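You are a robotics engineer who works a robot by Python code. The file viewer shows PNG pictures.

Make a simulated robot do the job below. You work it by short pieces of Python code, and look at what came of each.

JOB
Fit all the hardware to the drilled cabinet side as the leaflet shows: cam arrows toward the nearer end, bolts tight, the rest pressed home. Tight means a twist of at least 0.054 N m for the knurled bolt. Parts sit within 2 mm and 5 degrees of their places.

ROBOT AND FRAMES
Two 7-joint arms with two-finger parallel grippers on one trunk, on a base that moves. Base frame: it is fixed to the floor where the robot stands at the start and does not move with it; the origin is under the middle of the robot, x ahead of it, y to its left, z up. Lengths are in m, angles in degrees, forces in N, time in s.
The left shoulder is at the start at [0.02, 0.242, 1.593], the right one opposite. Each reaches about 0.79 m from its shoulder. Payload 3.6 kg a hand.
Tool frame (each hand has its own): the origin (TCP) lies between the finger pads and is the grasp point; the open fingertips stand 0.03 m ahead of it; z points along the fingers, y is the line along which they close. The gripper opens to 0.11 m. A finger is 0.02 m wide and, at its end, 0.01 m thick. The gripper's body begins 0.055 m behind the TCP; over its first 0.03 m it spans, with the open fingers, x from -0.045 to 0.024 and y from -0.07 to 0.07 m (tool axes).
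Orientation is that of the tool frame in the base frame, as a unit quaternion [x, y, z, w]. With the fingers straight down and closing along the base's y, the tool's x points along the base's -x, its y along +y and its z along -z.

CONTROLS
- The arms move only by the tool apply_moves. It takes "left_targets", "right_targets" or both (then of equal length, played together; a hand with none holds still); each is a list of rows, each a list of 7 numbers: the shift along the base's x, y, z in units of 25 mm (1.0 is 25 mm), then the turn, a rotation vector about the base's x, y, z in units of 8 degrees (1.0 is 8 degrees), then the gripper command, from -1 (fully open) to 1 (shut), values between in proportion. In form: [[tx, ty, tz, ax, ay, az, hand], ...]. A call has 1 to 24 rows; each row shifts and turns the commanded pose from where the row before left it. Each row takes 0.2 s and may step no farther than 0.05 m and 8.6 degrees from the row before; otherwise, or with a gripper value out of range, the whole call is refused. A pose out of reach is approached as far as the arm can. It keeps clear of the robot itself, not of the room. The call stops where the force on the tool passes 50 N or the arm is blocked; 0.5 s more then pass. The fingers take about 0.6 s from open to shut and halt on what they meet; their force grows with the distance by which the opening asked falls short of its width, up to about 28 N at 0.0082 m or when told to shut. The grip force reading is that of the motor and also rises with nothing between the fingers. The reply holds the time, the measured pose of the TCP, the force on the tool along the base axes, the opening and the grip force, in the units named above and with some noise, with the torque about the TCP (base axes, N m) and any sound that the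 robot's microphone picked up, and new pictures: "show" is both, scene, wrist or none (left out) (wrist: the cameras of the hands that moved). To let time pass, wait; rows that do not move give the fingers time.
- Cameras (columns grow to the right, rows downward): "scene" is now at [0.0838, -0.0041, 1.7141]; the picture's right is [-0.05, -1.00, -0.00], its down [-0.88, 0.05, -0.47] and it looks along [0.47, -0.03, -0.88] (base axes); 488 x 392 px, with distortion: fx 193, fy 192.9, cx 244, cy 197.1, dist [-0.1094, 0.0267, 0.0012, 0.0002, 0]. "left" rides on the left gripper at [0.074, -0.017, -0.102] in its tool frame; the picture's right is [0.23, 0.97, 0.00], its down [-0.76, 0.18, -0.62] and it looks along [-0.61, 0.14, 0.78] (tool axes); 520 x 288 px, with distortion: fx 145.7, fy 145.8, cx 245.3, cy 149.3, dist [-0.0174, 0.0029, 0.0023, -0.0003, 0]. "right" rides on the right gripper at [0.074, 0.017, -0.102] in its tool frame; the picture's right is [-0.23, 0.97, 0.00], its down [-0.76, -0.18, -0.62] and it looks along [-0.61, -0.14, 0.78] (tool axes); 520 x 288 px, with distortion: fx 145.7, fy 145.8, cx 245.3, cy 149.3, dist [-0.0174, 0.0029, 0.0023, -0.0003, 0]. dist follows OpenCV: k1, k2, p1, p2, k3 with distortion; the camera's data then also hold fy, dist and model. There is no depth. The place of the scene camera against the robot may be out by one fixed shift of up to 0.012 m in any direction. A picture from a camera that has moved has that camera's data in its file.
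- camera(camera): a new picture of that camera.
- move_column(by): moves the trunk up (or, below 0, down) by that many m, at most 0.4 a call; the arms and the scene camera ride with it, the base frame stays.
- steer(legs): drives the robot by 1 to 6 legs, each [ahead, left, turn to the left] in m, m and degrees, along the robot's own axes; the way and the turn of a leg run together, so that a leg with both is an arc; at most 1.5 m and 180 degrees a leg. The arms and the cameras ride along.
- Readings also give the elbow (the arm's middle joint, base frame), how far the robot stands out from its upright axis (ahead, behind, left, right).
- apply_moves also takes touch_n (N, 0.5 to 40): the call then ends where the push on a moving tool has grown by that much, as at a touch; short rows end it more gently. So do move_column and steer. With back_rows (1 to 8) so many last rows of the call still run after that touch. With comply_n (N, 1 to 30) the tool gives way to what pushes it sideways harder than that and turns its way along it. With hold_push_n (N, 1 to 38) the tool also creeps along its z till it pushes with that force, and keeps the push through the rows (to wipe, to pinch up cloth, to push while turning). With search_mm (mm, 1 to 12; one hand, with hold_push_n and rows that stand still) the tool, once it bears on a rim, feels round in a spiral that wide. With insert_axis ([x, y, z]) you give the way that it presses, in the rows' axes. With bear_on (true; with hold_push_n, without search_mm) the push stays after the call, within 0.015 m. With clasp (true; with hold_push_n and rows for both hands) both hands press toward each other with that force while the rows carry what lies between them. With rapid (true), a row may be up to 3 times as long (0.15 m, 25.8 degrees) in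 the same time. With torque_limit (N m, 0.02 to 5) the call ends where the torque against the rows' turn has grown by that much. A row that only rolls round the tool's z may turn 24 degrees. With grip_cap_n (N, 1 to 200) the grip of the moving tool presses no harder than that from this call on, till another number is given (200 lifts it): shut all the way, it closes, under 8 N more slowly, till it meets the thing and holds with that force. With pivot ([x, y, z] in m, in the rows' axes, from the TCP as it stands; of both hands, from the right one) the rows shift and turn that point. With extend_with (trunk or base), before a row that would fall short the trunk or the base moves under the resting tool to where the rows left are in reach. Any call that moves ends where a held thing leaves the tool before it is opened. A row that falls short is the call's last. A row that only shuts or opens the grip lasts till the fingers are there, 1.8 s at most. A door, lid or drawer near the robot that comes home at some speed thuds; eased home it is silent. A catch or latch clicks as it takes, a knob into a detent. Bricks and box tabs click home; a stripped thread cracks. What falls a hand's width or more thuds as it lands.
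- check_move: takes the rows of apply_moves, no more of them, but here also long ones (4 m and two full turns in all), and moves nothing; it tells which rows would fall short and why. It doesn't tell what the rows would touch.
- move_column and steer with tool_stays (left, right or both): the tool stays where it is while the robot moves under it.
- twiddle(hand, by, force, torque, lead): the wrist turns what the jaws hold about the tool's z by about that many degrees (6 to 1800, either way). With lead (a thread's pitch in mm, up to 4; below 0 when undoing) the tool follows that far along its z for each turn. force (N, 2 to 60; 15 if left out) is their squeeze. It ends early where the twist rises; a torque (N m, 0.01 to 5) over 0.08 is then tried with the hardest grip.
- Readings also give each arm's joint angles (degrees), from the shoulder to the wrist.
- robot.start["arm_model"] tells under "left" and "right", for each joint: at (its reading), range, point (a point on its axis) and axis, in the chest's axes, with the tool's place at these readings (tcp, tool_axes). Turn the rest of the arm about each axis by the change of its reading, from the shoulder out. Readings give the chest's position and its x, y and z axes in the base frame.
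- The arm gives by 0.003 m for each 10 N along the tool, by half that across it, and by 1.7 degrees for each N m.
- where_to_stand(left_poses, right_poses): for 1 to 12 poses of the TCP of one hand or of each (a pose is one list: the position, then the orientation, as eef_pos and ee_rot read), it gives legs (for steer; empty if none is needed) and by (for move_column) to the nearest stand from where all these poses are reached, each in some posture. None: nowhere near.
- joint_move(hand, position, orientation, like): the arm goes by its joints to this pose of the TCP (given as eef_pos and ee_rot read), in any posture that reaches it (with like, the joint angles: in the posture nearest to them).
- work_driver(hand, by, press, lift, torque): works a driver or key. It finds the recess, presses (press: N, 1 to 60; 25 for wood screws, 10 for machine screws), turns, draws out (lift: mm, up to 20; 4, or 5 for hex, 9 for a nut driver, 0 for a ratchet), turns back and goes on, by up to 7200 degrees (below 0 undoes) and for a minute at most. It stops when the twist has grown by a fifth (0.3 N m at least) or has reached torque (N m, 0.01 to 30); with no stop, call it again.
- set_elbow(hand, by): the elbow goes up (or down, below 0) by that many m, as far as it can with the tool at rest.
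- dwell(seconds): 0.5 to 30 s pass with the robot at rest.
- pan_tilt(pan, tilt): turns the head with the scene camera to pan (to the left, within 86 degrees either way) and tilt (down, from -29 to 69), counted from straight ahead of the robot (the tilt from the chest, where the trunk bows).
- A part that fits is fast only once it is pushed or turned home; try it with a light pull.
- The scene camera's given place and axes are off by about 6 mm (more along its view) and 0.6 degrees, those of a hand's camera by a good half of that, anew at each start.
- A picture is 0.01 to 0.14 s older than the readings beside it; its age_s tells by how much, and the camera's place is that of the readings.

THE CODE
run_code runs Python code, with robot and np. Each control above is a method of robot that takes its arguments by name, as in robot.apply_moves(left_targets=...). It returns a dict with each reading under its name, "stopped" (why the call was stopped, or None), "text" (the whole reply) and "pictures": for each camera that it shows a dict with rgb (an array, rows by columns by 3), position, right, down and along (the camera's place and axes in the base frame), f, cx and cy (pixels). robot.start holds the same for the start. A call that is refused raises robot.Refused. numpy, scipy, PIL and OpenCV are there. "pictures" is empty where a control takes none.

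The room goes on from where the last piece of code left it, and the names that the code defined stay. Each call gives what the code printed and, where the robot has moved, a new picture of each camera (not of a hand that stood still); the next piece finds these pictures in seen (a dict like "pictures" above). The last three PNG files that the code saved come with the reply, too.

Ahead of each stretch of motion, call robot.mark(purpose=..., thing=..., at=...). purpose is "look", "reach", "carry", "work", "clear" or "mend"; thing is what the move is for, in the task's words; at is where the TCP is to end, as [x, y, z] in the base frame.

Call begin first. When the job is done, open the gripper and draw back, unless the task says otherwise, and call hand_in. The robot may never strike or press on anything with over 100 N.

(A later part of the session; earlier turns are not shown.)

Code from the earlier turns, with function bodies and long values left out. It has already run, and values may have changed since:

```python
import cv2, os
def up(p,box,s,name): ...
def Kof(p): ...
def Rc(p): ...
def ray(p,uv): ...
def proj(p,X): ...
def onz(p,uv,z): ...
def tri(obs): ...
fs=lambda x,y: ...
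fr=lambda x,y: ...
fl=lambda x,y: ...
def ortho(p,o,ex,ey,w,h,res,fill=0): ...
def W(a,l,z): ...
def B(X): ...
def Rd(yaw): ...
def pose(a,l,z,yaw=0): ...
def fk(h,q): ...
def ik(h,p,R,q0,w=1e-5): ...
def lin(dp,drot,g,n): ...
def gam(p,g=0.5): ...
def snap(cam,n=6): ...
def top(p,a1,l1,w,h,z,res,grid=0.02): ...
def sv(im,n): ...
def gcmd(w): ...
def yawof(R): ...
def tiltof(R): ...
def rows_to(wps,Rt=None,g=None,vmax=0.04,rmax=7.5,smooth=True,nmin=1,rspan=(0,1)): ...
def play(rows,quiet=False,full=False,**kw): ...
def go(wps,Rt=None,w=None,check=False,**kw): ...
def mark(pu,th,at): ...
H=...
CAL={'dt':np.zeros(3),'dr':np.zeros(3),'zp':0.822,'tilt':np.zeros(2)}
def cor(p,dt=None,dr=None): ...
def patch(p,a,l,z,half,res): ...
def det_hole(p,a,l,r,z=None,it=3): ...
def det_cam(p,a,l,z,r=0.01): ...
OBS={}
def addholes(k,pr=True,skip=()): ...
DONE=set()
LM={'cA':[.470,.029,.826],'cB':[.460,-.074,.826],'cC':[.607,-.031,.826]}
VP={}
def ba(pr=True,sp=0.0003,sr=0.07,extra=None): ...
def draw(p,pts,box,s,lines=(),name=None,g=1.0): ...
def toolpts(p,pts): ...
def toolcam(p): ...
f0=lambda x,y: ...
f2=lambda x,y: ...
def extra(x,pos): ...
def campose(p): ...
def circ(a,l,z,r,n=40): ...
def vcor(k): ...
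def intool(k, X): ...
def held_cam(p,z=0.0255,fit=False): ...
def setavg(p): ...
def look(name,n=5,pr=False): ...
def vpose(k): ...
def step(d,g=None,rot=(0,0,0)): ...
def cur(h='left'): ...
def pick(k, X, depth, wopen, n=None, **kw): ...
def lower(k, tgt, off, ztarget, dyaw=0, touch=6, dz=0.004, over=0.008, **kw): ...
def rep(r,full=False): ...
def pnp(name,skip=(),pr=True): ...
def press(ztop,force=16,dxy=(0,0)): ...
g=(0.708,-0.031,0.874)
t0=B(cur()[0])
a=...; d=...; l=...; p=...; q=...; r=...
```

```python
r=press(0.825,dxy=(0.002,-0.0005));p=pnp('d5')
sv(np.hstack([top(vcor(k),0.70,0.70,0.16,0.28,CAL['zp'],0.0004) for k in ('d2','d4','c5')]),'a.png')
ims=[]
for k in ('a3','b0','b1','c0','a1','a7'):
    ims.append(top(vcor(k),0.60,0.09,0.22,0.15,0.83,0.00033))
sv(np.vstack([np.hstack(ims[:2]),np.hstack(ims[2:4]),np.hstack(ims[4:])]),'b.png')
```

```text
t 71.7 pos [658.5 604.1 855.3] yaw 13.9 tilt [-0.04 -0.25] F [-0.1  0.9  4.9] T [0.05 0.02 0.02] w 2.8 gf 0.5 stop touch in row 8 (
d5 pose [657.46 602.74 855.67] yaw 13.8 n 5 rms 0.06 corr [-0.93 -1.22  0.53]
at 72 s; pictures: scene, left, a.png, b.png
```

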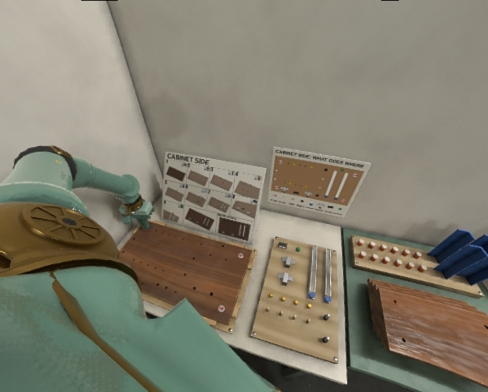

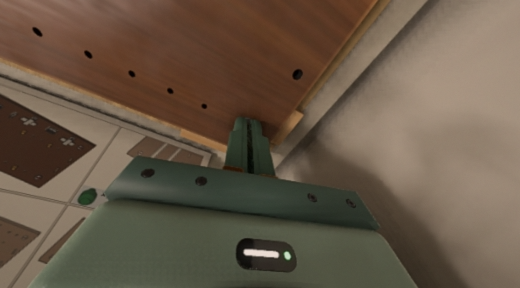

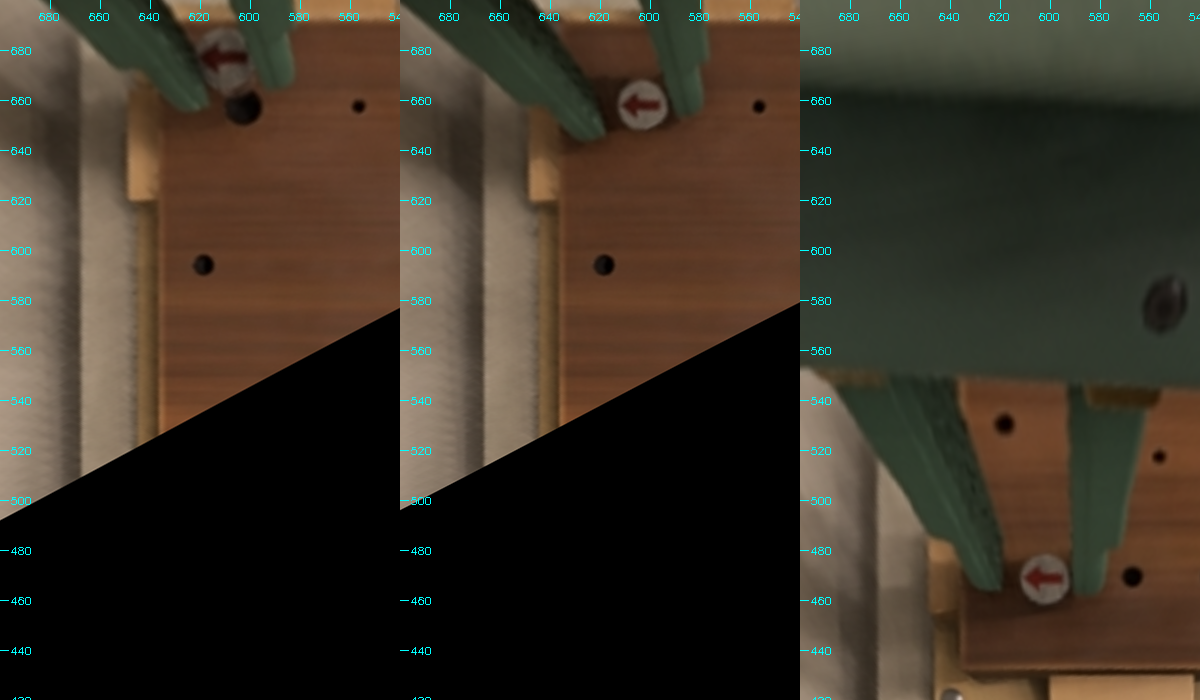

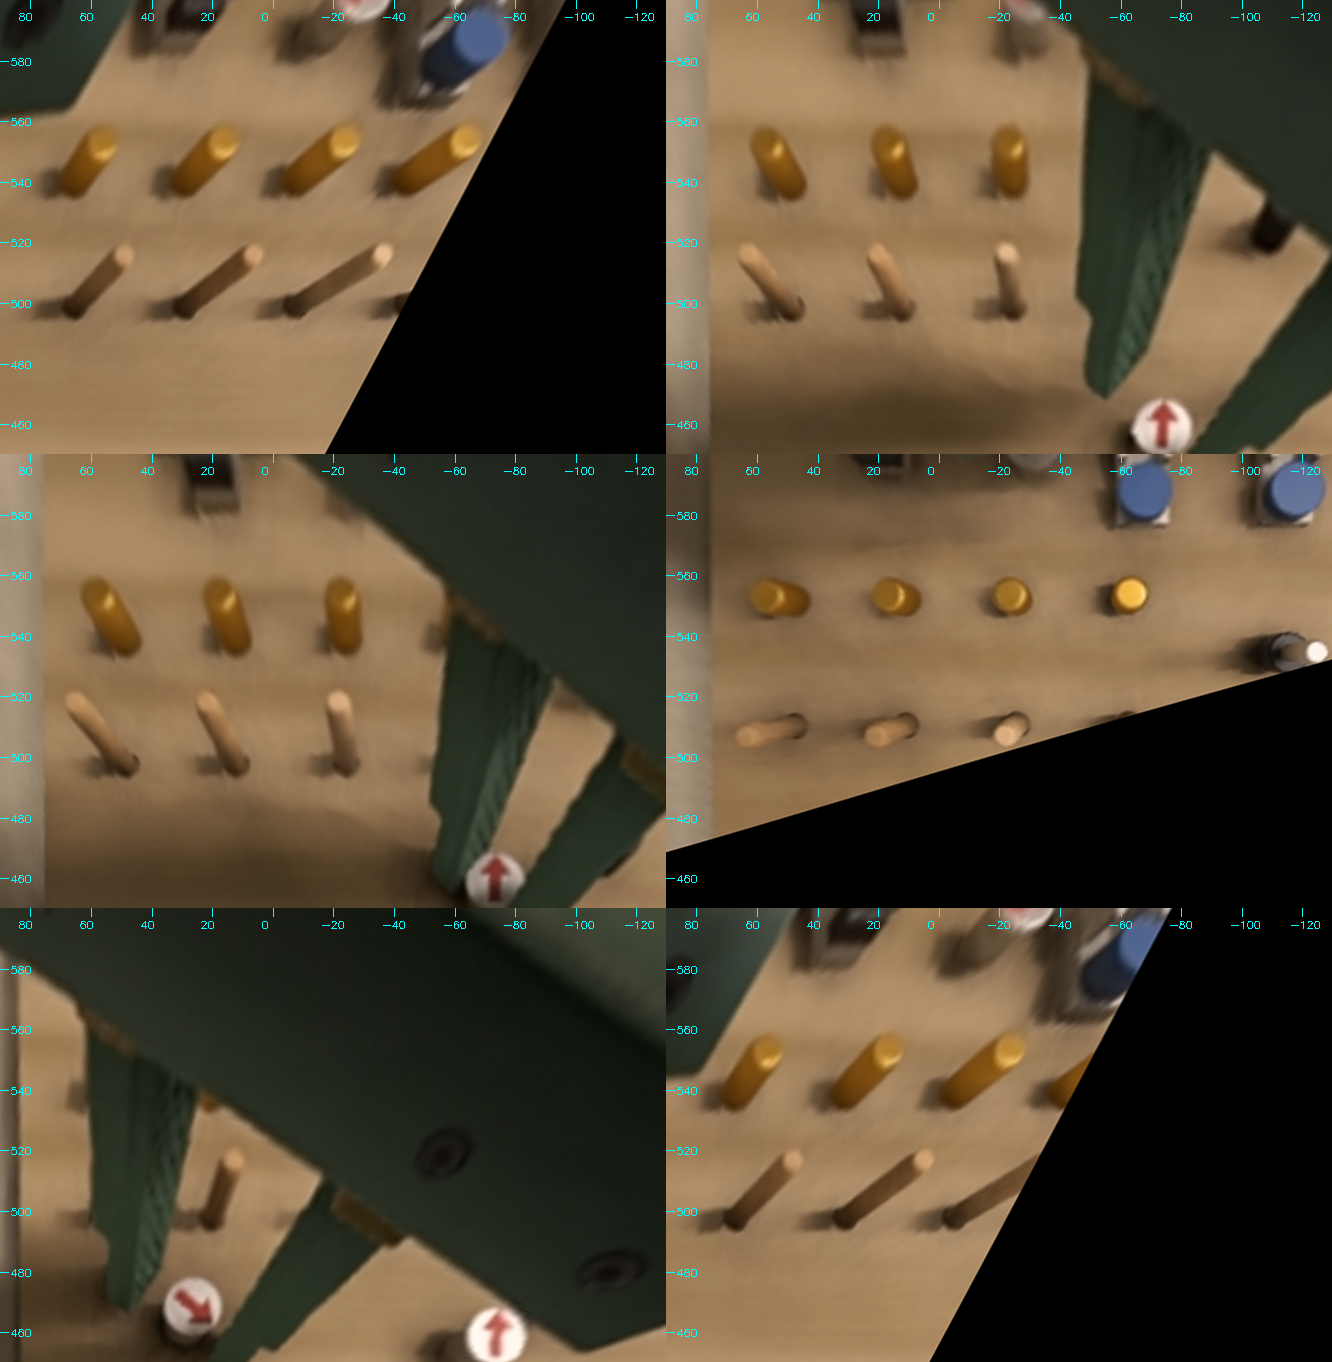

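```python
def tri_o(items,z=0.83):
    obs=[(vcor(k),proj(vcor(k),W(a/1e3,l/1e3,z))) for k,a,l in items];X,res=tri(obs);return (B(X)*1e3).round(1),np.abs(res).max()
def px2(k,x,y,i,a1=600,l1=90,res=0.33):
    return (k,a1-(y-454*(i//2))*res,l1-(x-666*(i%2))*res)
print('d1',tri_o([px2('a3',124,255,0),px2('b0',748,254,1),px2('b1',75,701,2),px2('c0',747,735,3),px2('a7',793,1160,5)]))
print('d2',tri_o([px2('a3',254,255,0),px2('b0',877,254,1),px2('b1',206,701,2),px2('c0',876,735,3),px2('a1',233,1160,4),px2('a7',924,1159,5)]))
print('d3',tri_o([px2('a3',383,255,0),px2('b0',1007,253,1),px2('b1',338,701,2),px2('c0',1006,735,3)]))
print('foot2',tri_o([px2('a3',184,305,0),px2('b0',901,307,1),px2('b1',236,764,2),px2('c0',904,727,3),px2('a1',211,1217,4),px2('a7',845,1220,5)]))
print('p2',tri_o([px2('a3',224,142,0),px2('b0',887,141,1),px2('b1',218,591,2),px2('c0',888,594,3),px2('a7',888,1049,5)]))
print('p3',tri_o([px2('a3',345,141,0),px2('b0',1009,141,1),px2('b1',341,591,2),px2('c0',1009,594,3),px2('a7',1009,1049,5)]))
print('p2 foot',tri_o([px2('a3',187,181,0),px2('b0',901,185,1),px2('b1',235,640,2),px2('c0',905,598,3),px2('a7',847,1094,5)]))
H['dowLF'][:2]=[0.594,0.6185];H['dowLN'][:2]=[0.5303,0.6182]
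for k in ('d2','d3','d4','d5','c2','c3','c4','c5'):
    for n in ('dowLF','dowLN'):
        d=det_hole(vcor(k),*H[n])
        if d: OBS[k,n]=(d['uv'],d['px']);print(k,n,round(d['a']*1e3,1),round(d['l']*1e3,1),round(d['r']*1e3,2))
ba(extra=extra,sp=0.0005,sr=0.06,pr=False);print(H['dowLF'],H['dowLN'],CAL)
```

```text
d1 (array([508.4,  56.5, 839.3]), np.float64(1.2))
d2 (array([508.4,  16.5, 839.4]), np.float64(1.0))
d3 (array([508.6, -23.6, 839.3]), np.float64(0.8))
foot2 (array([508.1,  17.1, 817.1]), np.float64(0.8))
p2 (array([553.2,  16.9, 830.5]), np.float64(0.9))
p3 (array([553.4, -23.1, 830.4]), np.float64(0.5))
p2 foot (array([553.2,  16.9, 817.1]), np.float64(1.0))
d2 dowLF 594.1 618.6 4.15
d3 dowLF 594.1 618.6 4.18
d4 dowLF 594.1 618.4 4.17
d5 dowLF 594.1 618.3 4.18
c5 dowLN 530.4 618.3 4.05
[np.float64(0.5946204052126314), np.float64(0.6188911991265841), 0.004] [np.float64(0.5303707429756529), np.float64(0.6183347081945338), 0.004] {'dt': array([-0.0009,  0.0006, -0.0005]), 'dr': array([-0.0006,  0.0001, -0.0058]), 'zp': np.float64(0.8226903587325669), 'tilt': array([0., 0.])}
at 72 s; pictures: none, as the robot has not moved
```

```python
DW=[(0.5084,0.0565),(0.5084,0.0165),(0.5086,-0.0235),(0.5087,-0.0635)];ZD=0.8393
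PN=[(0.5532,0.0569),(0.5532,0.0169),(0.5534,-0.0231),(0.5535,-0.0631)];ZPN=0.8305
t0=B(cur()[0]);g=(DW[0][0],DW[0][1],0.882)
mark('reach','dowel',(g[0],g[1],0.8573))
r=go([(t0[0]-0.003,t0[1]-0.006,0.90),(g[0],g[1]+0.01,0.91),g],0.0,w=0.018,check=True,full=True,vmax=0.048)
p=pnp('e0');q=vcor('e0')
draw(q,[],(200,80,300,160),10,[circ(*DW[0],ZD,0.0035),circ(*DW[0],0.817,0.004)],'a.png',g=0.7);
```

```text
t 75.6 pos [507.3  55.4 884.9] yaw 0.0 tilt [0. 0.] F [-0.6  0.7  0.3] T [-0.04  0.02  0.  ] w 17.7 gf 0.1 stop None
   q [49.2, 37.9, -87.3, 118.3, 79.3, -102.5, 137.5] elbow [0.563 0.337 1.118] chest [0.2035 0.0464 1.3048]
e0 pose [506.77  55.48 883.68] yaw 0.0 n 7 rms 0.11 corr [-0.42 -0.23 -0.67]
at 76 s; pictures: scene, left, a.png
```

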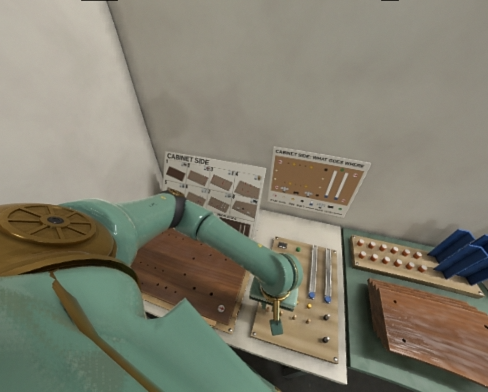

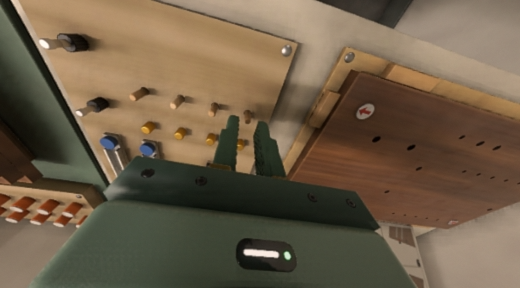

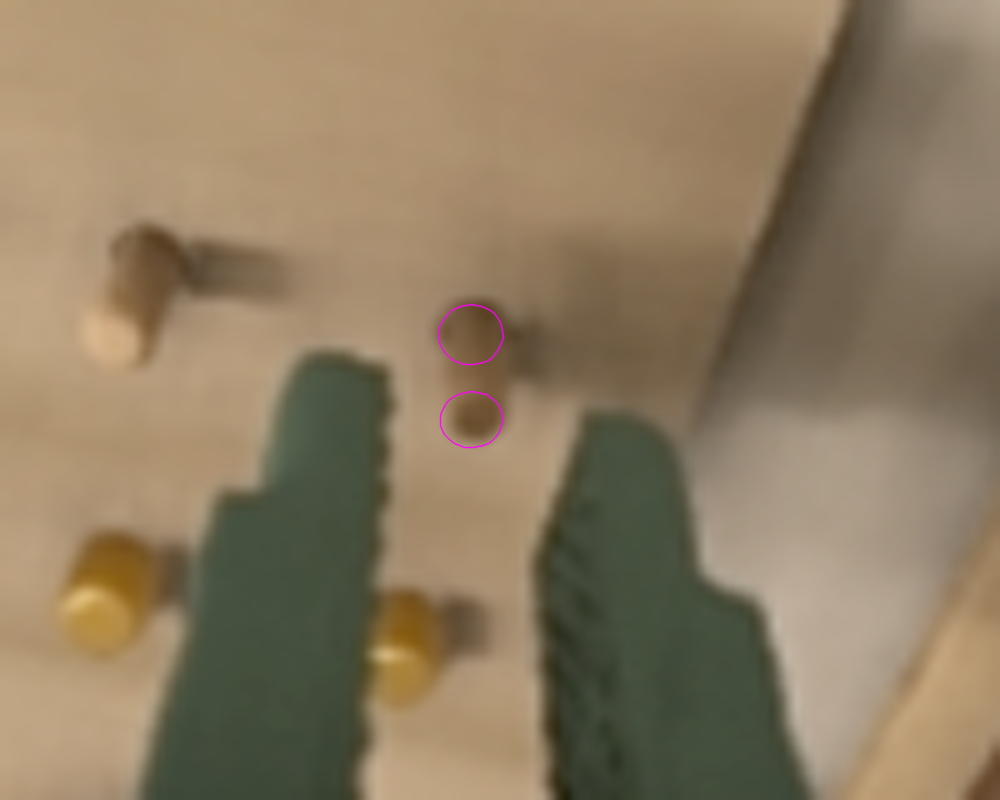

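```python
r=pick('e0',W(DW[0][0],DW[0][1]+0.0003,ZD),0.012,0.016)
p=pnp('e1');e=intool('e1',W(*DW[0],ZD));print('top in tool',e*1e3)
im1=draw(cor(p),[],(220,90,280,160),10,[],g=0.7)
assert 0.004<r['left_width']<0.009
a,l,_=H['dowLF'];t0=B(cur()[0])
mark('carry','dowel',(a,l,0.86))
r=go([(t0[0],t0[1],0.91),(a,l-0.04,0.91),(a,l-0.012,0.888)],0.0,check=True,full=True,vmax=0.048)
p=pnp('e2');q=vcor('e2')
t,R=vpose('e2')
def cyl(t,R,x,y,z,r_): return np.array([t+R.apply([x+r_*np.cos(u),y+r_*np.sin(u),z]) for u in np.linspace(0,2*np.pi,30)])
im2=draw(q,[],(220,90,280,160),10,[],g=0.7)
im3=draw(q,[],(220,90,280,160),10,[circ(a,l,CAL['zp'],0.004),cyl(t,R,e[0],0,e[2],.0037),cyl(t,R,e[0],0,e[2]+0.030,.0037)],g=0.7)
sv(np.hstack([im1,im2,im3]),'a.png')
```

```text
shift [  1.628   1.337 -26.385]
t 76.9 pos [508.3  56.8 857.9] yaw 0.1 tilt [-0.18 -0.27] F [0.8 0.8 0.8] T [ 0.02 -0.01 -0.02] w 6.5 gf 27.7 stop None
   >> left_mean force: [-0.12, 0.2, 1.0]
e1 pose [508.8   56.95 857.16] yaw 0.1 n 5 rms 0.13 corr [ 0.09 -0.03  0.19]
top in tool [ 0.3479 -0.3567 17.864 ]
t 80.9 pos [595.2 606.5 888.9] yaw -0.2 tilt [0.22 0.05] F [ 0.6  0.7 -0.2] T [-0.03 -0.01  0.04] w 6.5 gf 27.8 stop None
   q [41.0, 98.7, -99.1, 80.7, 128.1, -37.8, -0.9] elbow [0.439 0.551 1.312] chest [0.2033 0.0475 1.303 ]
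e2 pose [595.01 606.75 888.93] yaw -0.3 n 8 rms 0.25 corr [ 0.01 -0.46  0.45]
at 81 s; pictures: scene, left, a.png
```

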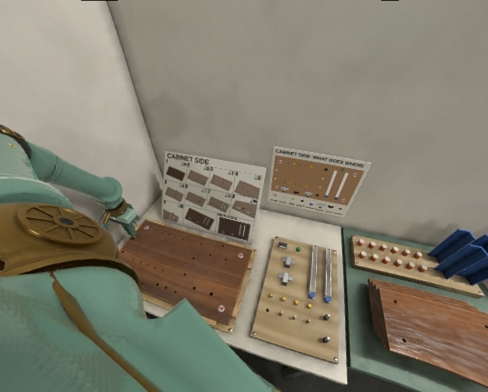

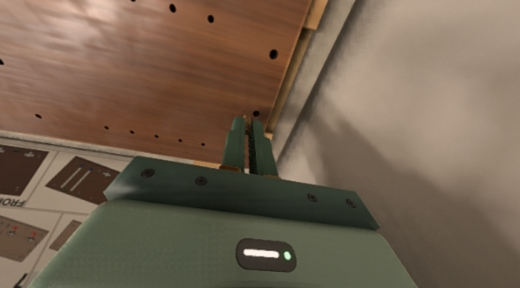

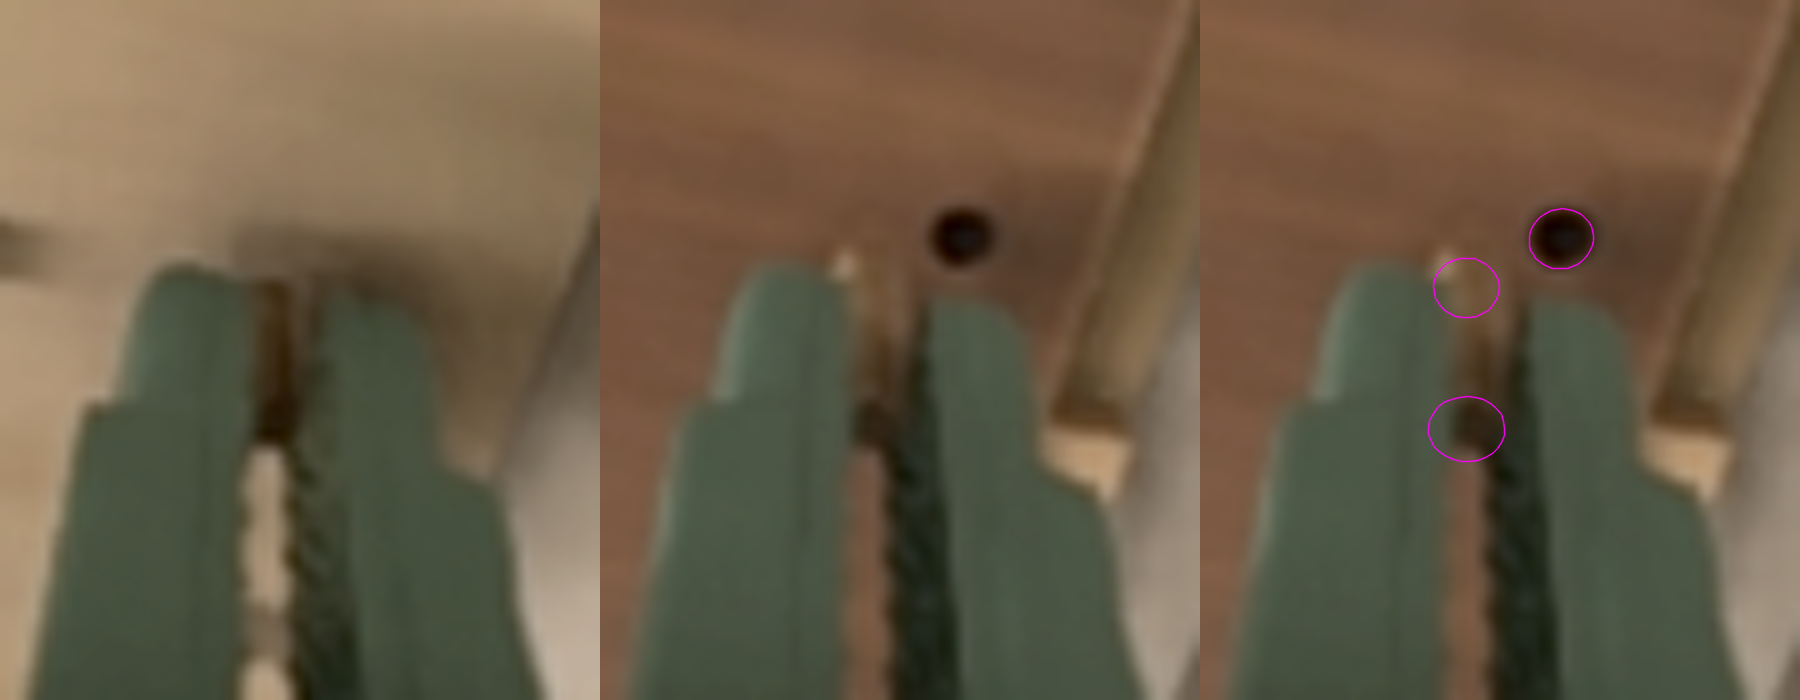

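```python
p=look('e2x',16);x=p['rgb'][95:145,228:268].astype(np.float32)
def enh(x,s=14):
    y=cv2.resize(x.astype(np.float32),None,fx=s,fy=s,interpolation=cv2.INTER_CUBIC)
    return y
y=enh(x);ratio=y[...,1]/y[...,0];r2=y[...,2]/y[...,1]
def nrm(v,lo,hi): return np.repeat(np.clip((v-lo)/(hi-lo)*255,0,255).astype(np.uint8)[...,None],3,2)
m=np.median(ratio[:200]);m2=np.median(r2[:200]);m3=np.median(y[:200,:,0])
out=np.hstack([nrm(ratio,m-0.06,m+0.1),nrm(r2,m2-0.15,m2+0.1),nrm(y[...,0],m3-30,m3+30)])
for Ln in (30,35,40):
    u=(proj(q,t+R.apply([e[0]+0.0032,0,e[2]+Ln/1e3]))-[228,95]+.5)*14
    for j in range(3): cv2.line(out,(int(u[0])+560*j+70,int(u[1])),(int(u[0])+560*j+110,int(u[1])),(255,0,0),1)
sv(out,'a.png')
```

```text
at 81 s; pictures: a.png
```

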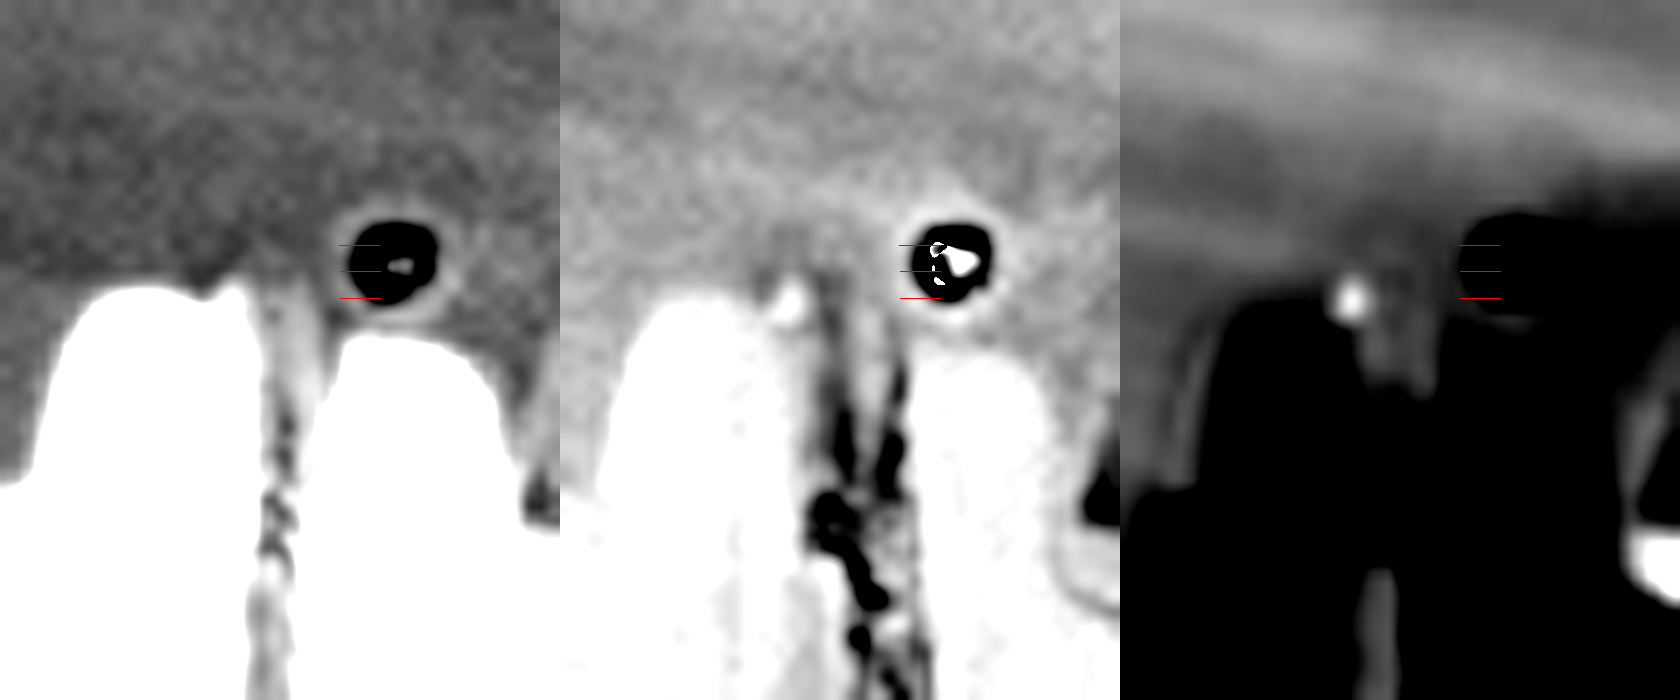

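```python
off=np.array([0.0006,0,0.053])
t,R=vpose('e2');err=np.array(H['dowLF'][:2])-B(t+R.apply(off))[:2];print(err*1e3)
r=play([step((err[0]/3,err[1]/3,-0.0025))]*3,touch_n=5)
p=pnp('e3',skip=('dowLF',))
r=lower('e3',H['dowLF'],off,0.862,touch=5,dz=0.003,over=0.005)
p=pnp('e4',skip=('dowLF',));q=vcor('e4');t,R=vpose('e4');print('end z',(t+R.apply(off))[2]*1e3, (B(t+R.apply(off))[:2]-H['dowLF'][:2])*1e3)
sv(np.hstack([draw(vcor(k),[],(220,90,280,160),10,[],g=0.7) for k in ('e3','e4')]),'a.png')
```

```text
[ 0.03   12.0785]
t 82.0 pos [595.7 619.  881. ] yaw -0.2 tilt [0.22 0.05] F [ 0.1 -0.2 -0.1] T [0.04 0.02 0.  ] w 6.5 gf 27.7 stop None
e3 pose [594.92 618.79 880.68] yaw -0.2 n 6 rms 0.11 corr [-0.37 -0.16  0.25]
err [0.1126 0.0174] z 880.7 yaw -0.2 tilt [0.1986 0.0917] -> [0.1986 0.0917]
t 84.0 pos [594.5 620.3 863.8] yaw -0.2 tilt [0.22 0.05] F [ 0.1 -0.2  1.8] T [-0.06  0.01 -0.04] w 6.5 gf 28.4 stop touch in row 8 (
e4 pose [595.09 619.01 863.58] yaw -0.2 n 6 rms 0.07 corr [ 0.42 -1.02 -0.03]
end z 810.5772532076608 [0.1029 0.2026]
at 84 s; pictures: scene, left, a.png
```

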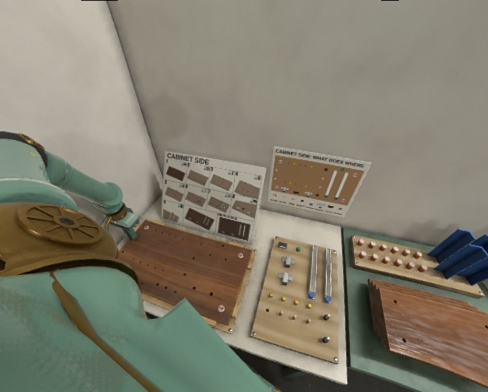

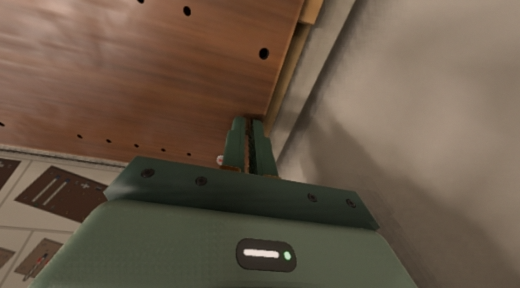

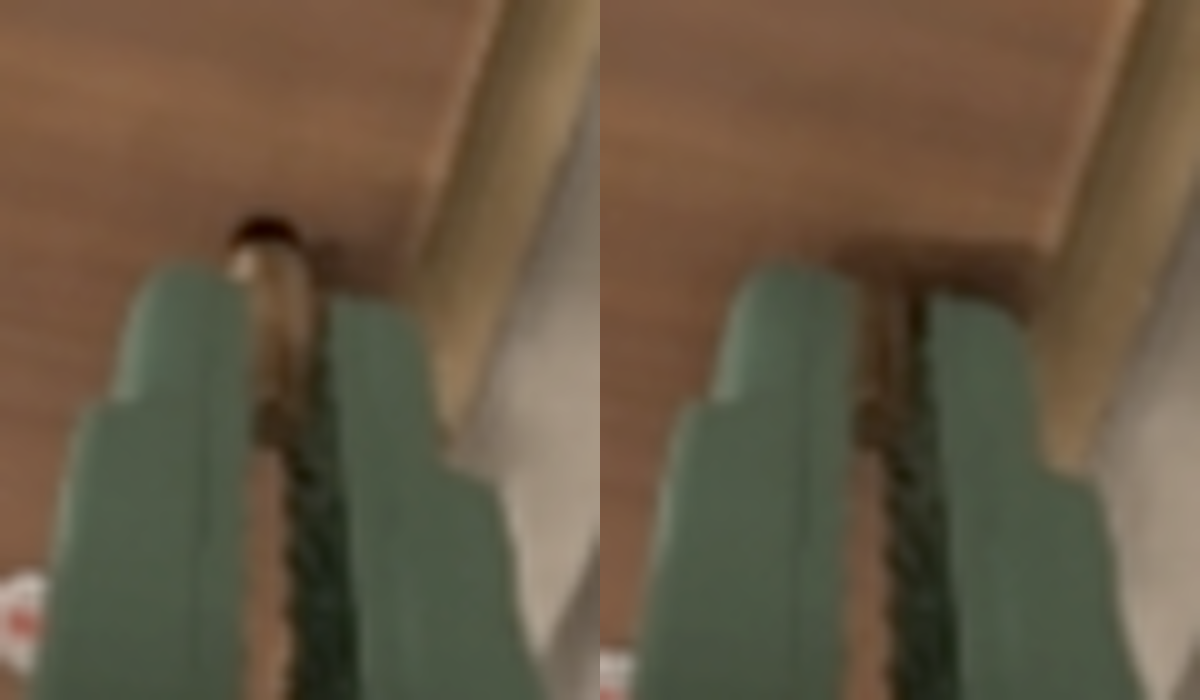

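```python
DONE.add('dowLF')
mark('work','dowel',(H['dowLF'][0],H['dowLF'][1],0.863))
r=play([step((0,0,0))]*7,hold_push_n=22)
p=pnp('e5')
sv(np.hstack([draw(vcor(k),[],(220,90,280,160),10,[],g=0.55) for k in ('e4','e5')]),'a.png')
```

```text
t 85.7 pos [595.3 618.8 855.4] yaw -0.1 tilt [0.31 0.18] F [-0.7 -1.4 16.1] T [-0.07 -0.02  0.02] w 6.9 gf 28.6 stop None
   >> left_mean force: [-0.87, -0.97, 13.1]
e5 pose [595.45 618.93 855.92] yaw -0.1 n 6 rms 0.09 corr [-0.58 -0.59 -0.07]
at 86 s; pictures: scene, left, a.png
```

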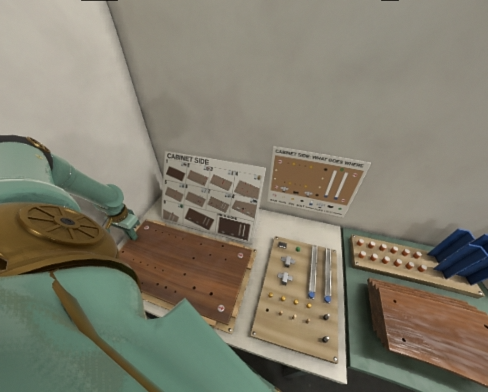

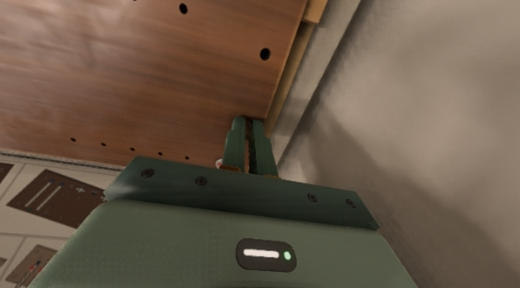

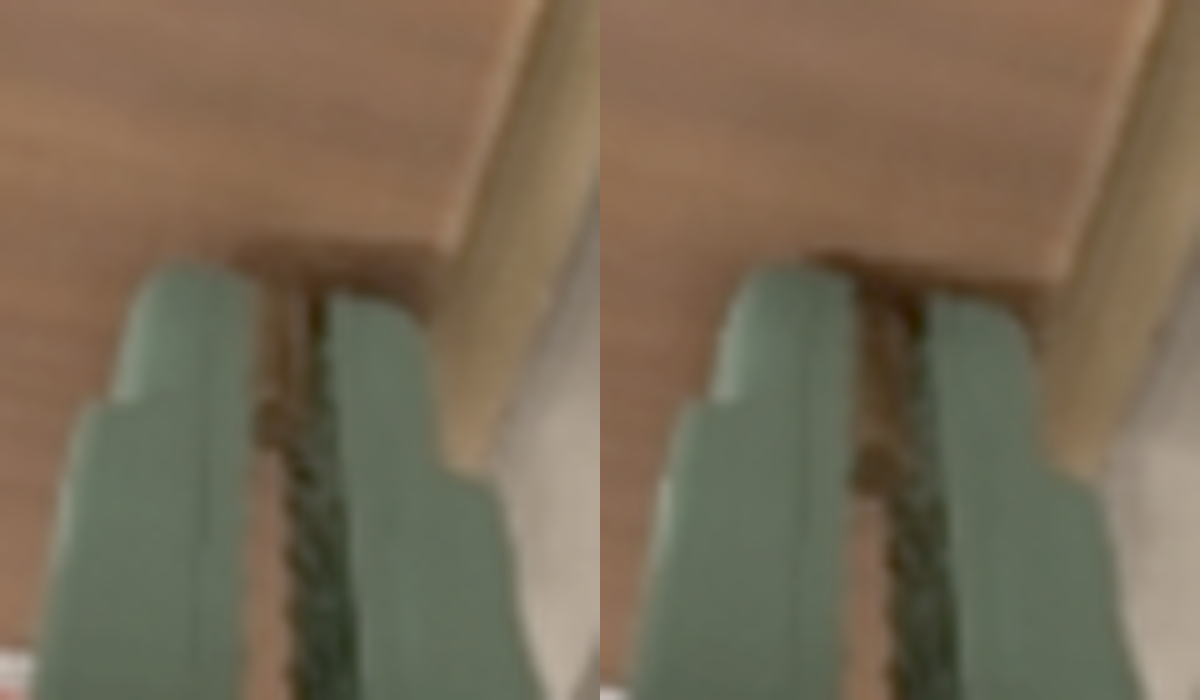

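```python
r=play([step((0,0,0.003)),step((0,0,0.002)),step((0,0,0.0015)),step((0,0,0)),step((0,0,0)),step((0,0,0))])
p=pnp('e6')
sv(np.hstack([draw(vcor(k),[],(220,90,280,160),10,[],g=0.55) for k in ('e5','e6')]),'a.png')
```

```text
t 87.0 pos [595.  619.8 856.5] yaw -0.2 tilt [0.31 0.18] F [2.4 0.9 0.9] T [ 0.03 -0.06  0.01] w 6.7 gf 28.3 stop None
   >> left_mean force: [1.3, -0.27, 0.84]
e6 pose [594.82 618.89 855.92] yaw -0.1 n 6 rms 0.07 corr [-0.75 -1.16 -0.57]
at 87 s; pictures: scene, a.png
```

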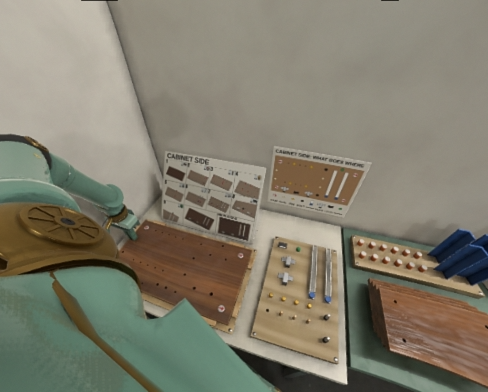

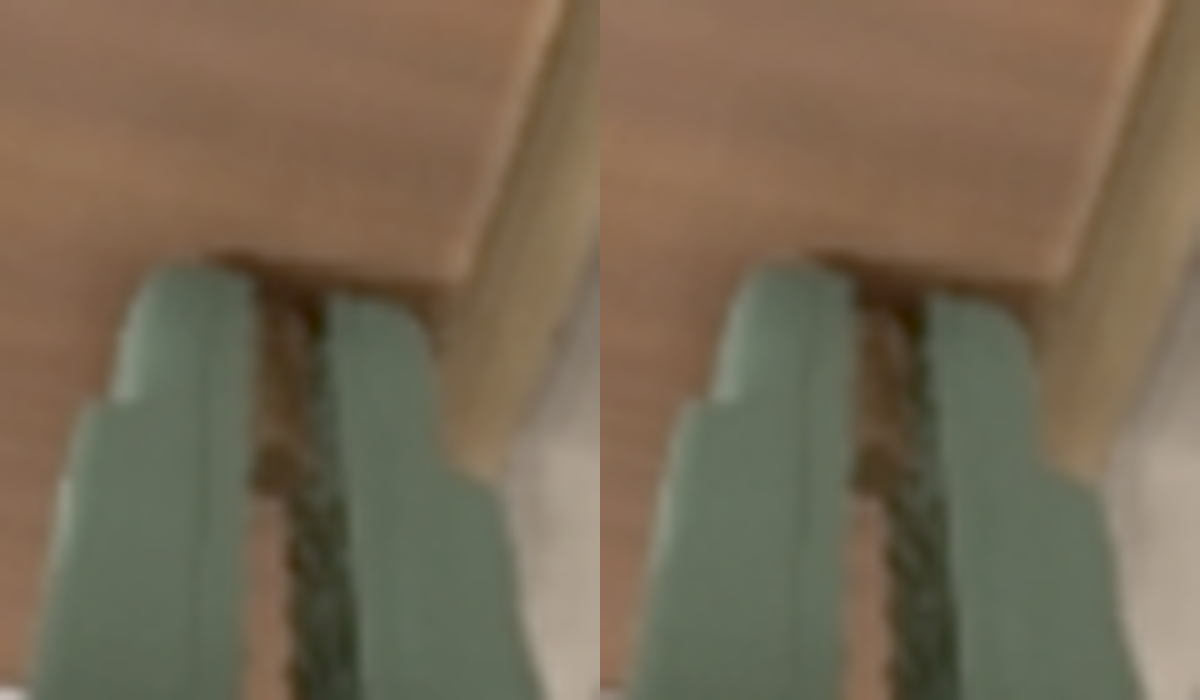

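```python
r=play([step((0,0,0.0013)),step((0,0,0)),step((0,0,0)),step((0,0,0))])
p=pnp('e7')
```

```text
t 87.9 pos [596. 619. 856.] yaw -0.2 tilt [0.22 0.05] F [-0.9  0.5  1. ] T [-0.02 -0.01 -0.03] w 6.7 gf 27.6 stop None
   >> left_mean force: [0.03, 0.24, -0.04]
e7 pose [594.97 618.95 856.54] yaw -0.2 n 6 rms 0.08 corr [-0.75  0.4   0.79]
at 88 s; pictures: scene
```

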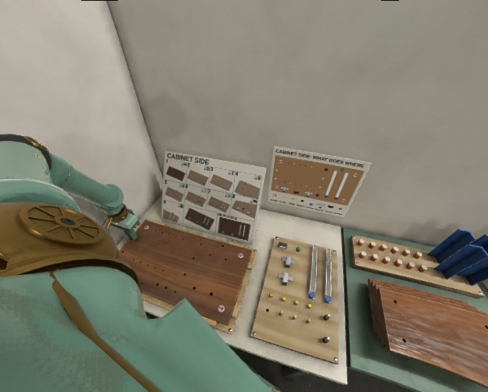

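```python
r=play([step((0,0,0.002)),step((0,0,0)),step((0,0,0)),step((0,0,0))])
p=pnp('e8')
sv(np.hstack([draw(vcor(k),[],(220,90,280,160),10,[],g=0.55) for k in ('e6','e8')]),'a.png')
```

```text
t 88.8 pos [595.  620.7 859.2] yaw -0.2 tilt [0.22 0.05] F [-0.4  0.5  0.4] T [-0.02  0.    0.01] w 6.7 gf 28.4 stop None
   >> left_mean force: [-0.7, 0.02, 0.19]
e8 pose [595.52 618.98 858.91] yaw -0.2 n 6 rms 0.09 corr [-0.34 -1.17  0.3 ]
at 89 s; pictures: scene, a.png
```

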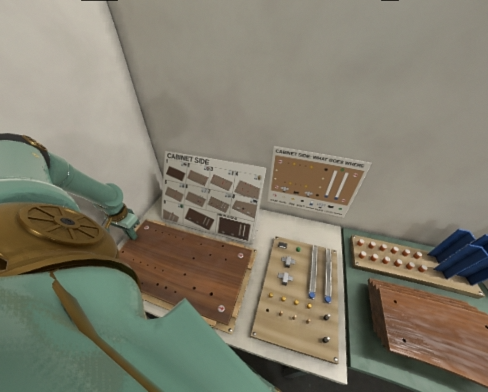

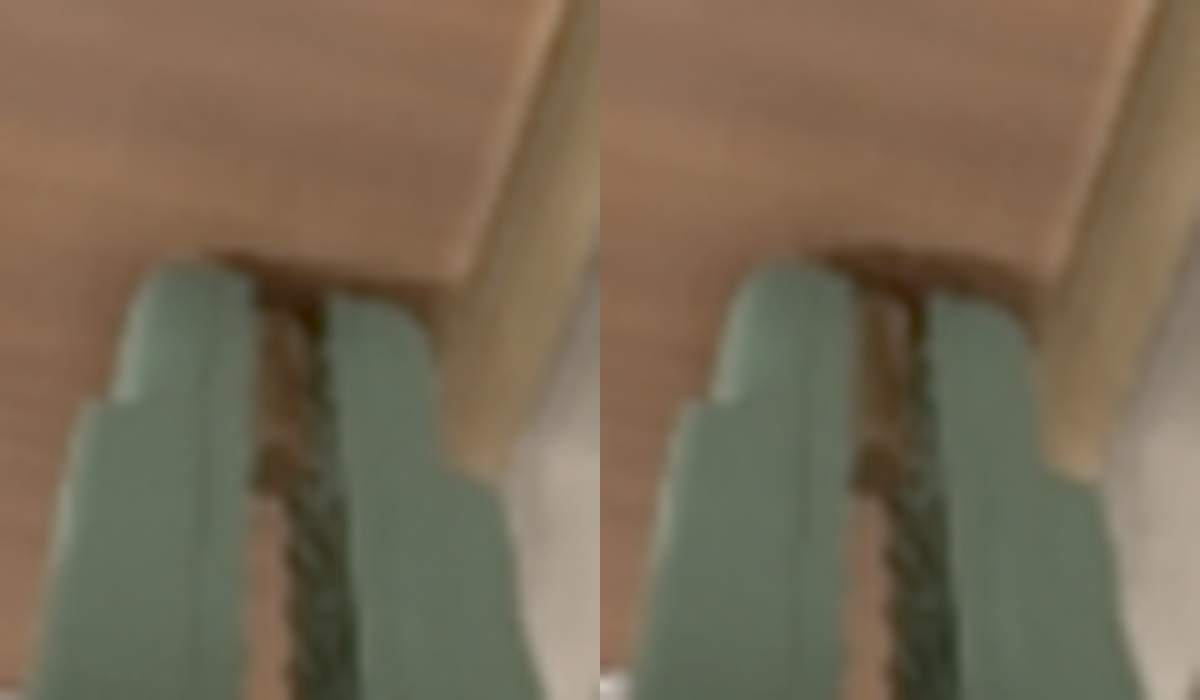

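```python
mark('work','dowel',(H['dowLF'][0],H['dowLF'][1],0.875))
r=play([step((0,0,-0.003)),step((0,0,0),gcmd(0.014)),step((0,0,0.002),gcmd(0.014)),step((0,0,0.012),gcmd(0.014)),step((0,0,0.011),gcmd(0.014))])
p=pnp('e9');q=vcor('e9');a,l,_=H['dowLF']
im1=draw(q,[],(220,90,280,160),10,[circ(a,l,0.8457,0.003)],g=0.55)
g=gcmd(0.003)
r=play([step((-0.0005,0,0),g),step((0,0,-0.001),g)]+[step((0,0,-0.002),g)]*5,touch_n=3)
p=pnp('e10')
r=play([step((0,0,0))]*8,hold_push_n=36)
p=pnp('e11')
sv(im1,'a.png')
```

```text
t 90.4 pos [595.2 620.6 880.7] yaw -0.2 tilt [0.2  0.16] F [ 0.4 -0.4  0.4] T [0.01 0.   0.  ] w 13.7 gf 0.0 stop None
e9 pose [595.11 618.84 880.36] yaw -0.2 n 6 rms 0.07 corr [-0.76 -0.97  0.36]
t 92.3 pos [593.4 619.8 877.9] yaw -0.2 tilt [0.22 0.05] F [ 0.3 -0.4  1.6] T [ 0.01 -0.01 -0.01] w 3.5 gf 0.0 stop touch in row 6 (
e10 pose [594.22 619.26 876.65] yaw -0.2 n 6 rms 0.08 corr [ 0.1  -0.79 -0.34]
t 94.0 pos [593.7 620.2 875.6] yaw -0.1 tilt [0.63 0.36] F [ 0.1 -1.8 35.3] T [-0.09  0.01 -0.03] w 3.5 gf 0.1 stop None
   >> left_mean force: [-0.54, -0.94, 28.37]
e11 pose [593.93 620.57 875.79] yaw 0.0 n 6 rms 0.08 corr [ 0.   -0.02  0.29]
at 94 s; pictures: scene, left, a.png
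```

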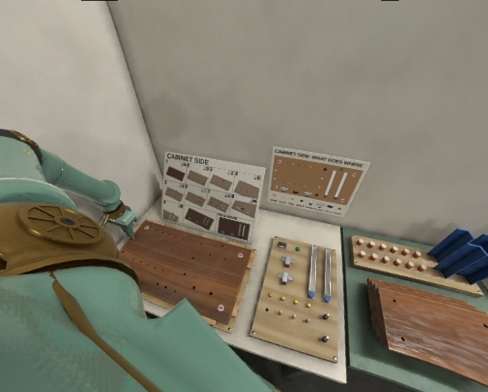

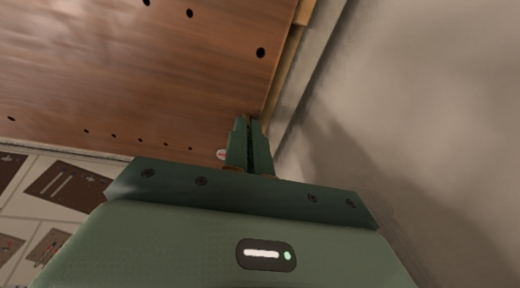

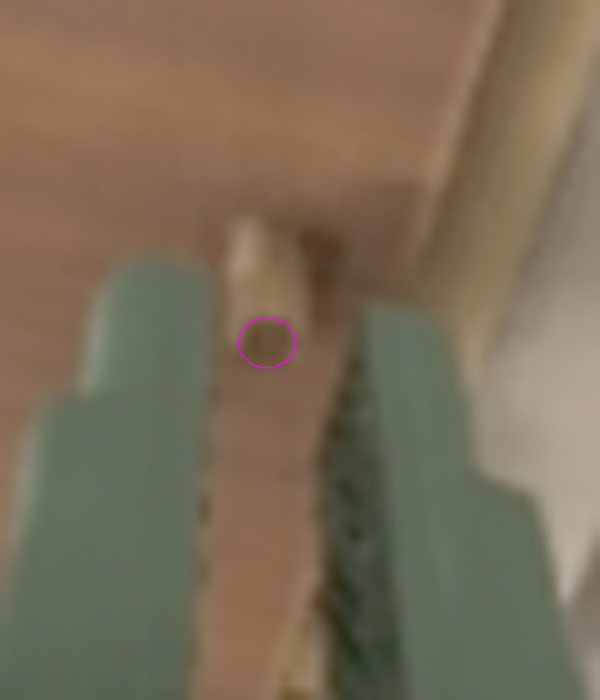

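```python
r=play([step((0,0,0.007)),step((0.001,-0.001,0.008)),step((0,0,0),gcmd(0.016))])
p=pnp('e12');a,l,_=H['dowLF']
im1=draw(vcor('e12'),[],(220,90,280,160),10,[circ(a,l,0.8457,0.003)],g=0.55)
r=pick('e12',W(a,l,0.8457),0.010,0.016)
p=pnp('e13')
r=play([step((0,0,0.002)),step((0,0,0)),step((0,0,0)),step((0,0,0))])
p=pnp('e14')
sv(np.hstack([im1]+[draw(vcor(k),[],(220,90,280,160),10,[],g=0.55) for k in ('e13','e14')]),'a.png')
```

```text
t 95.2 pos [594.5 618.6 876.7] yaw -0.3 tilt [0.34 0.07] F [ 0.  -0.3  1. ] T [-0.02 -0.03  0.02] w 16.5 gf 0.0 stop None
e12 pose [594.43 618.35 876.63] yaw -0.1 n 6 rms 0.08 corr [ 0.37 -0.18  0.62]
shift [  0.0721   0.5036 -10.9277]
t 96.3 pos [594.2 619.3 865.9] yaw -0.3 tilt [0.34 0.07] F [-0.1 -0.6  1. ] T [-0.01 -0.04  0.03] w 6.7 gf 27.8 stop None
   >> left_mean force: [-0.02, 0.24, 0.93]
e13 pose [594.72 618.61 865.55] yaw -0.1 n 6 rms 0.06 corr [ 0.41 -0.31  0.3 ]
t 97.2 pos [595.2 619.6 867.7] yaw -0.3 tilt [0.34 0.07] F [-0.3  0.3 -0.5] T [-0.    0.01 -0.01] w 6.7 gf 28.1 stop None
   >> left_mean force: [-0.22, 0.03, 0.14]
e14 pose [595.05 618.56 866.92] yaw -0.1 n 6 rms 0.08 corr [-0.21 -0.73 -0.06]
at 97 s; pictures: scene, left, a.png
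```

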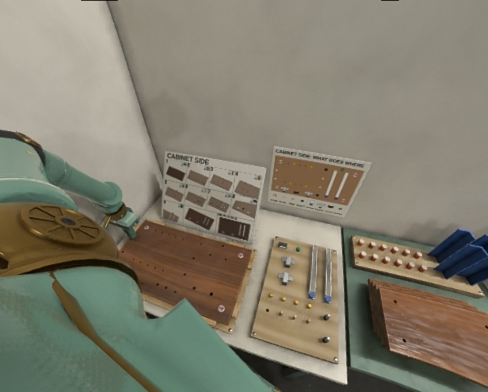

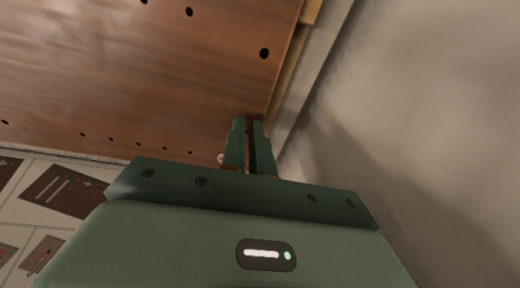

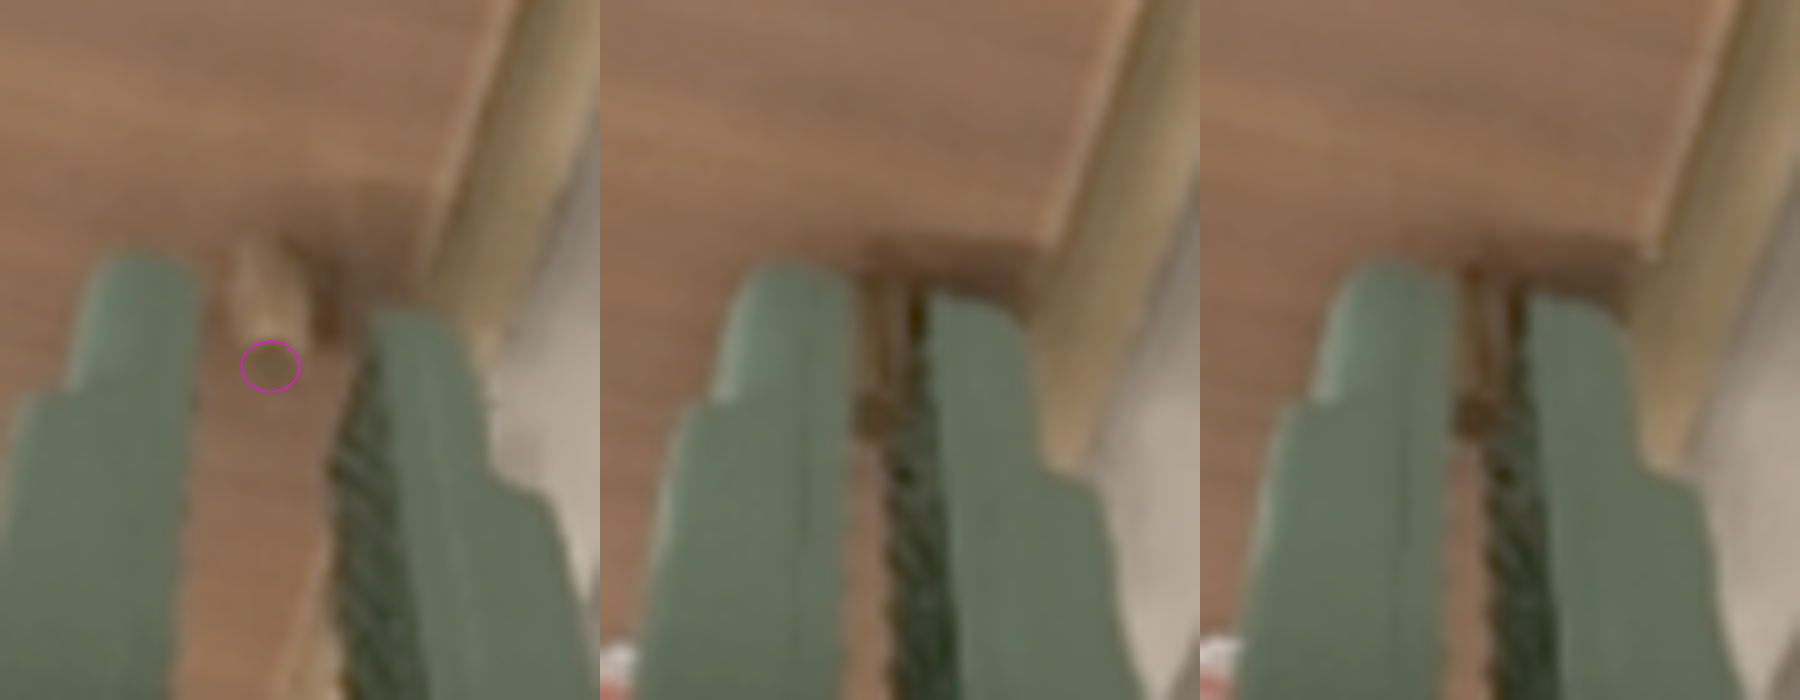

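```python
mark('work','dowel',(H['dowLF'][0],H['dowLF'][1],0.8655))
r=play([step((0,0,0.007)),step((0,0,0.007))])
p=pnp('e15',skip=('dowLF',));im1=draw(vcor('e15'),[],(220,90,280,160),10,[],g=0.7)
t,R=vpose('e15');off=np.array([0.0,0,0.055]);err=np.array(H['dowLF'][:2])-B(t+R.apply(off))[:2];print(err*1e3)
r=play([step((err[0],err[1],-0.001)),step((0,0,-0.003)),step((0,0,-0.003)),step((0,0,-0.003))],touch_n=4)
r=play([step((0,0,0))]*10,hold_push_n=11)
p=pnp('e16');im2=draw(vcor('e16'),[],(220,90,280,160),10,[],g=0.55)
sv(np.hstack([im1,im2]),'a.png')
```

```text
t 98.0 pos [595.7 620.6 880.5] yaw -0.3 tilt [0.34 0.07] F [0.1 0.2 0. ] T [ 0.01  0.01 -0.02] w 6.7 gf 28.4 stop None
e15 pose [595.35 618.71 880.43] yaw -0.1 n 6 rms 0.08 corr [-0.15 -1.45  0.09]
[-1.0549  0.0895]
t 99.2 pos [595.2 619.4 871.2] yaw -0.2 tilt [ 0.02 -0.11] F [ 0.3  0.  -0.2] T [-0.03 -0.    0.  ] w 6.7 gf 28.0 stop None
t 101.4 pos [595. 619. 866.] yaw -0.2 tilt [0.11 0.02] F [ 0.1 -1.  11.3] T [-0.08  0.    0.01] w 6.7 gf 27.5 stop None
   >> left_mean force: [0.0, -0.87, 8.37]
e16 pose [594.72 618.71 865.59] yaw -0.0 n 6 rms 0.08 corr [-0.32 -0.49  0.35]
at 101 s; pictures: scene, a.png
```

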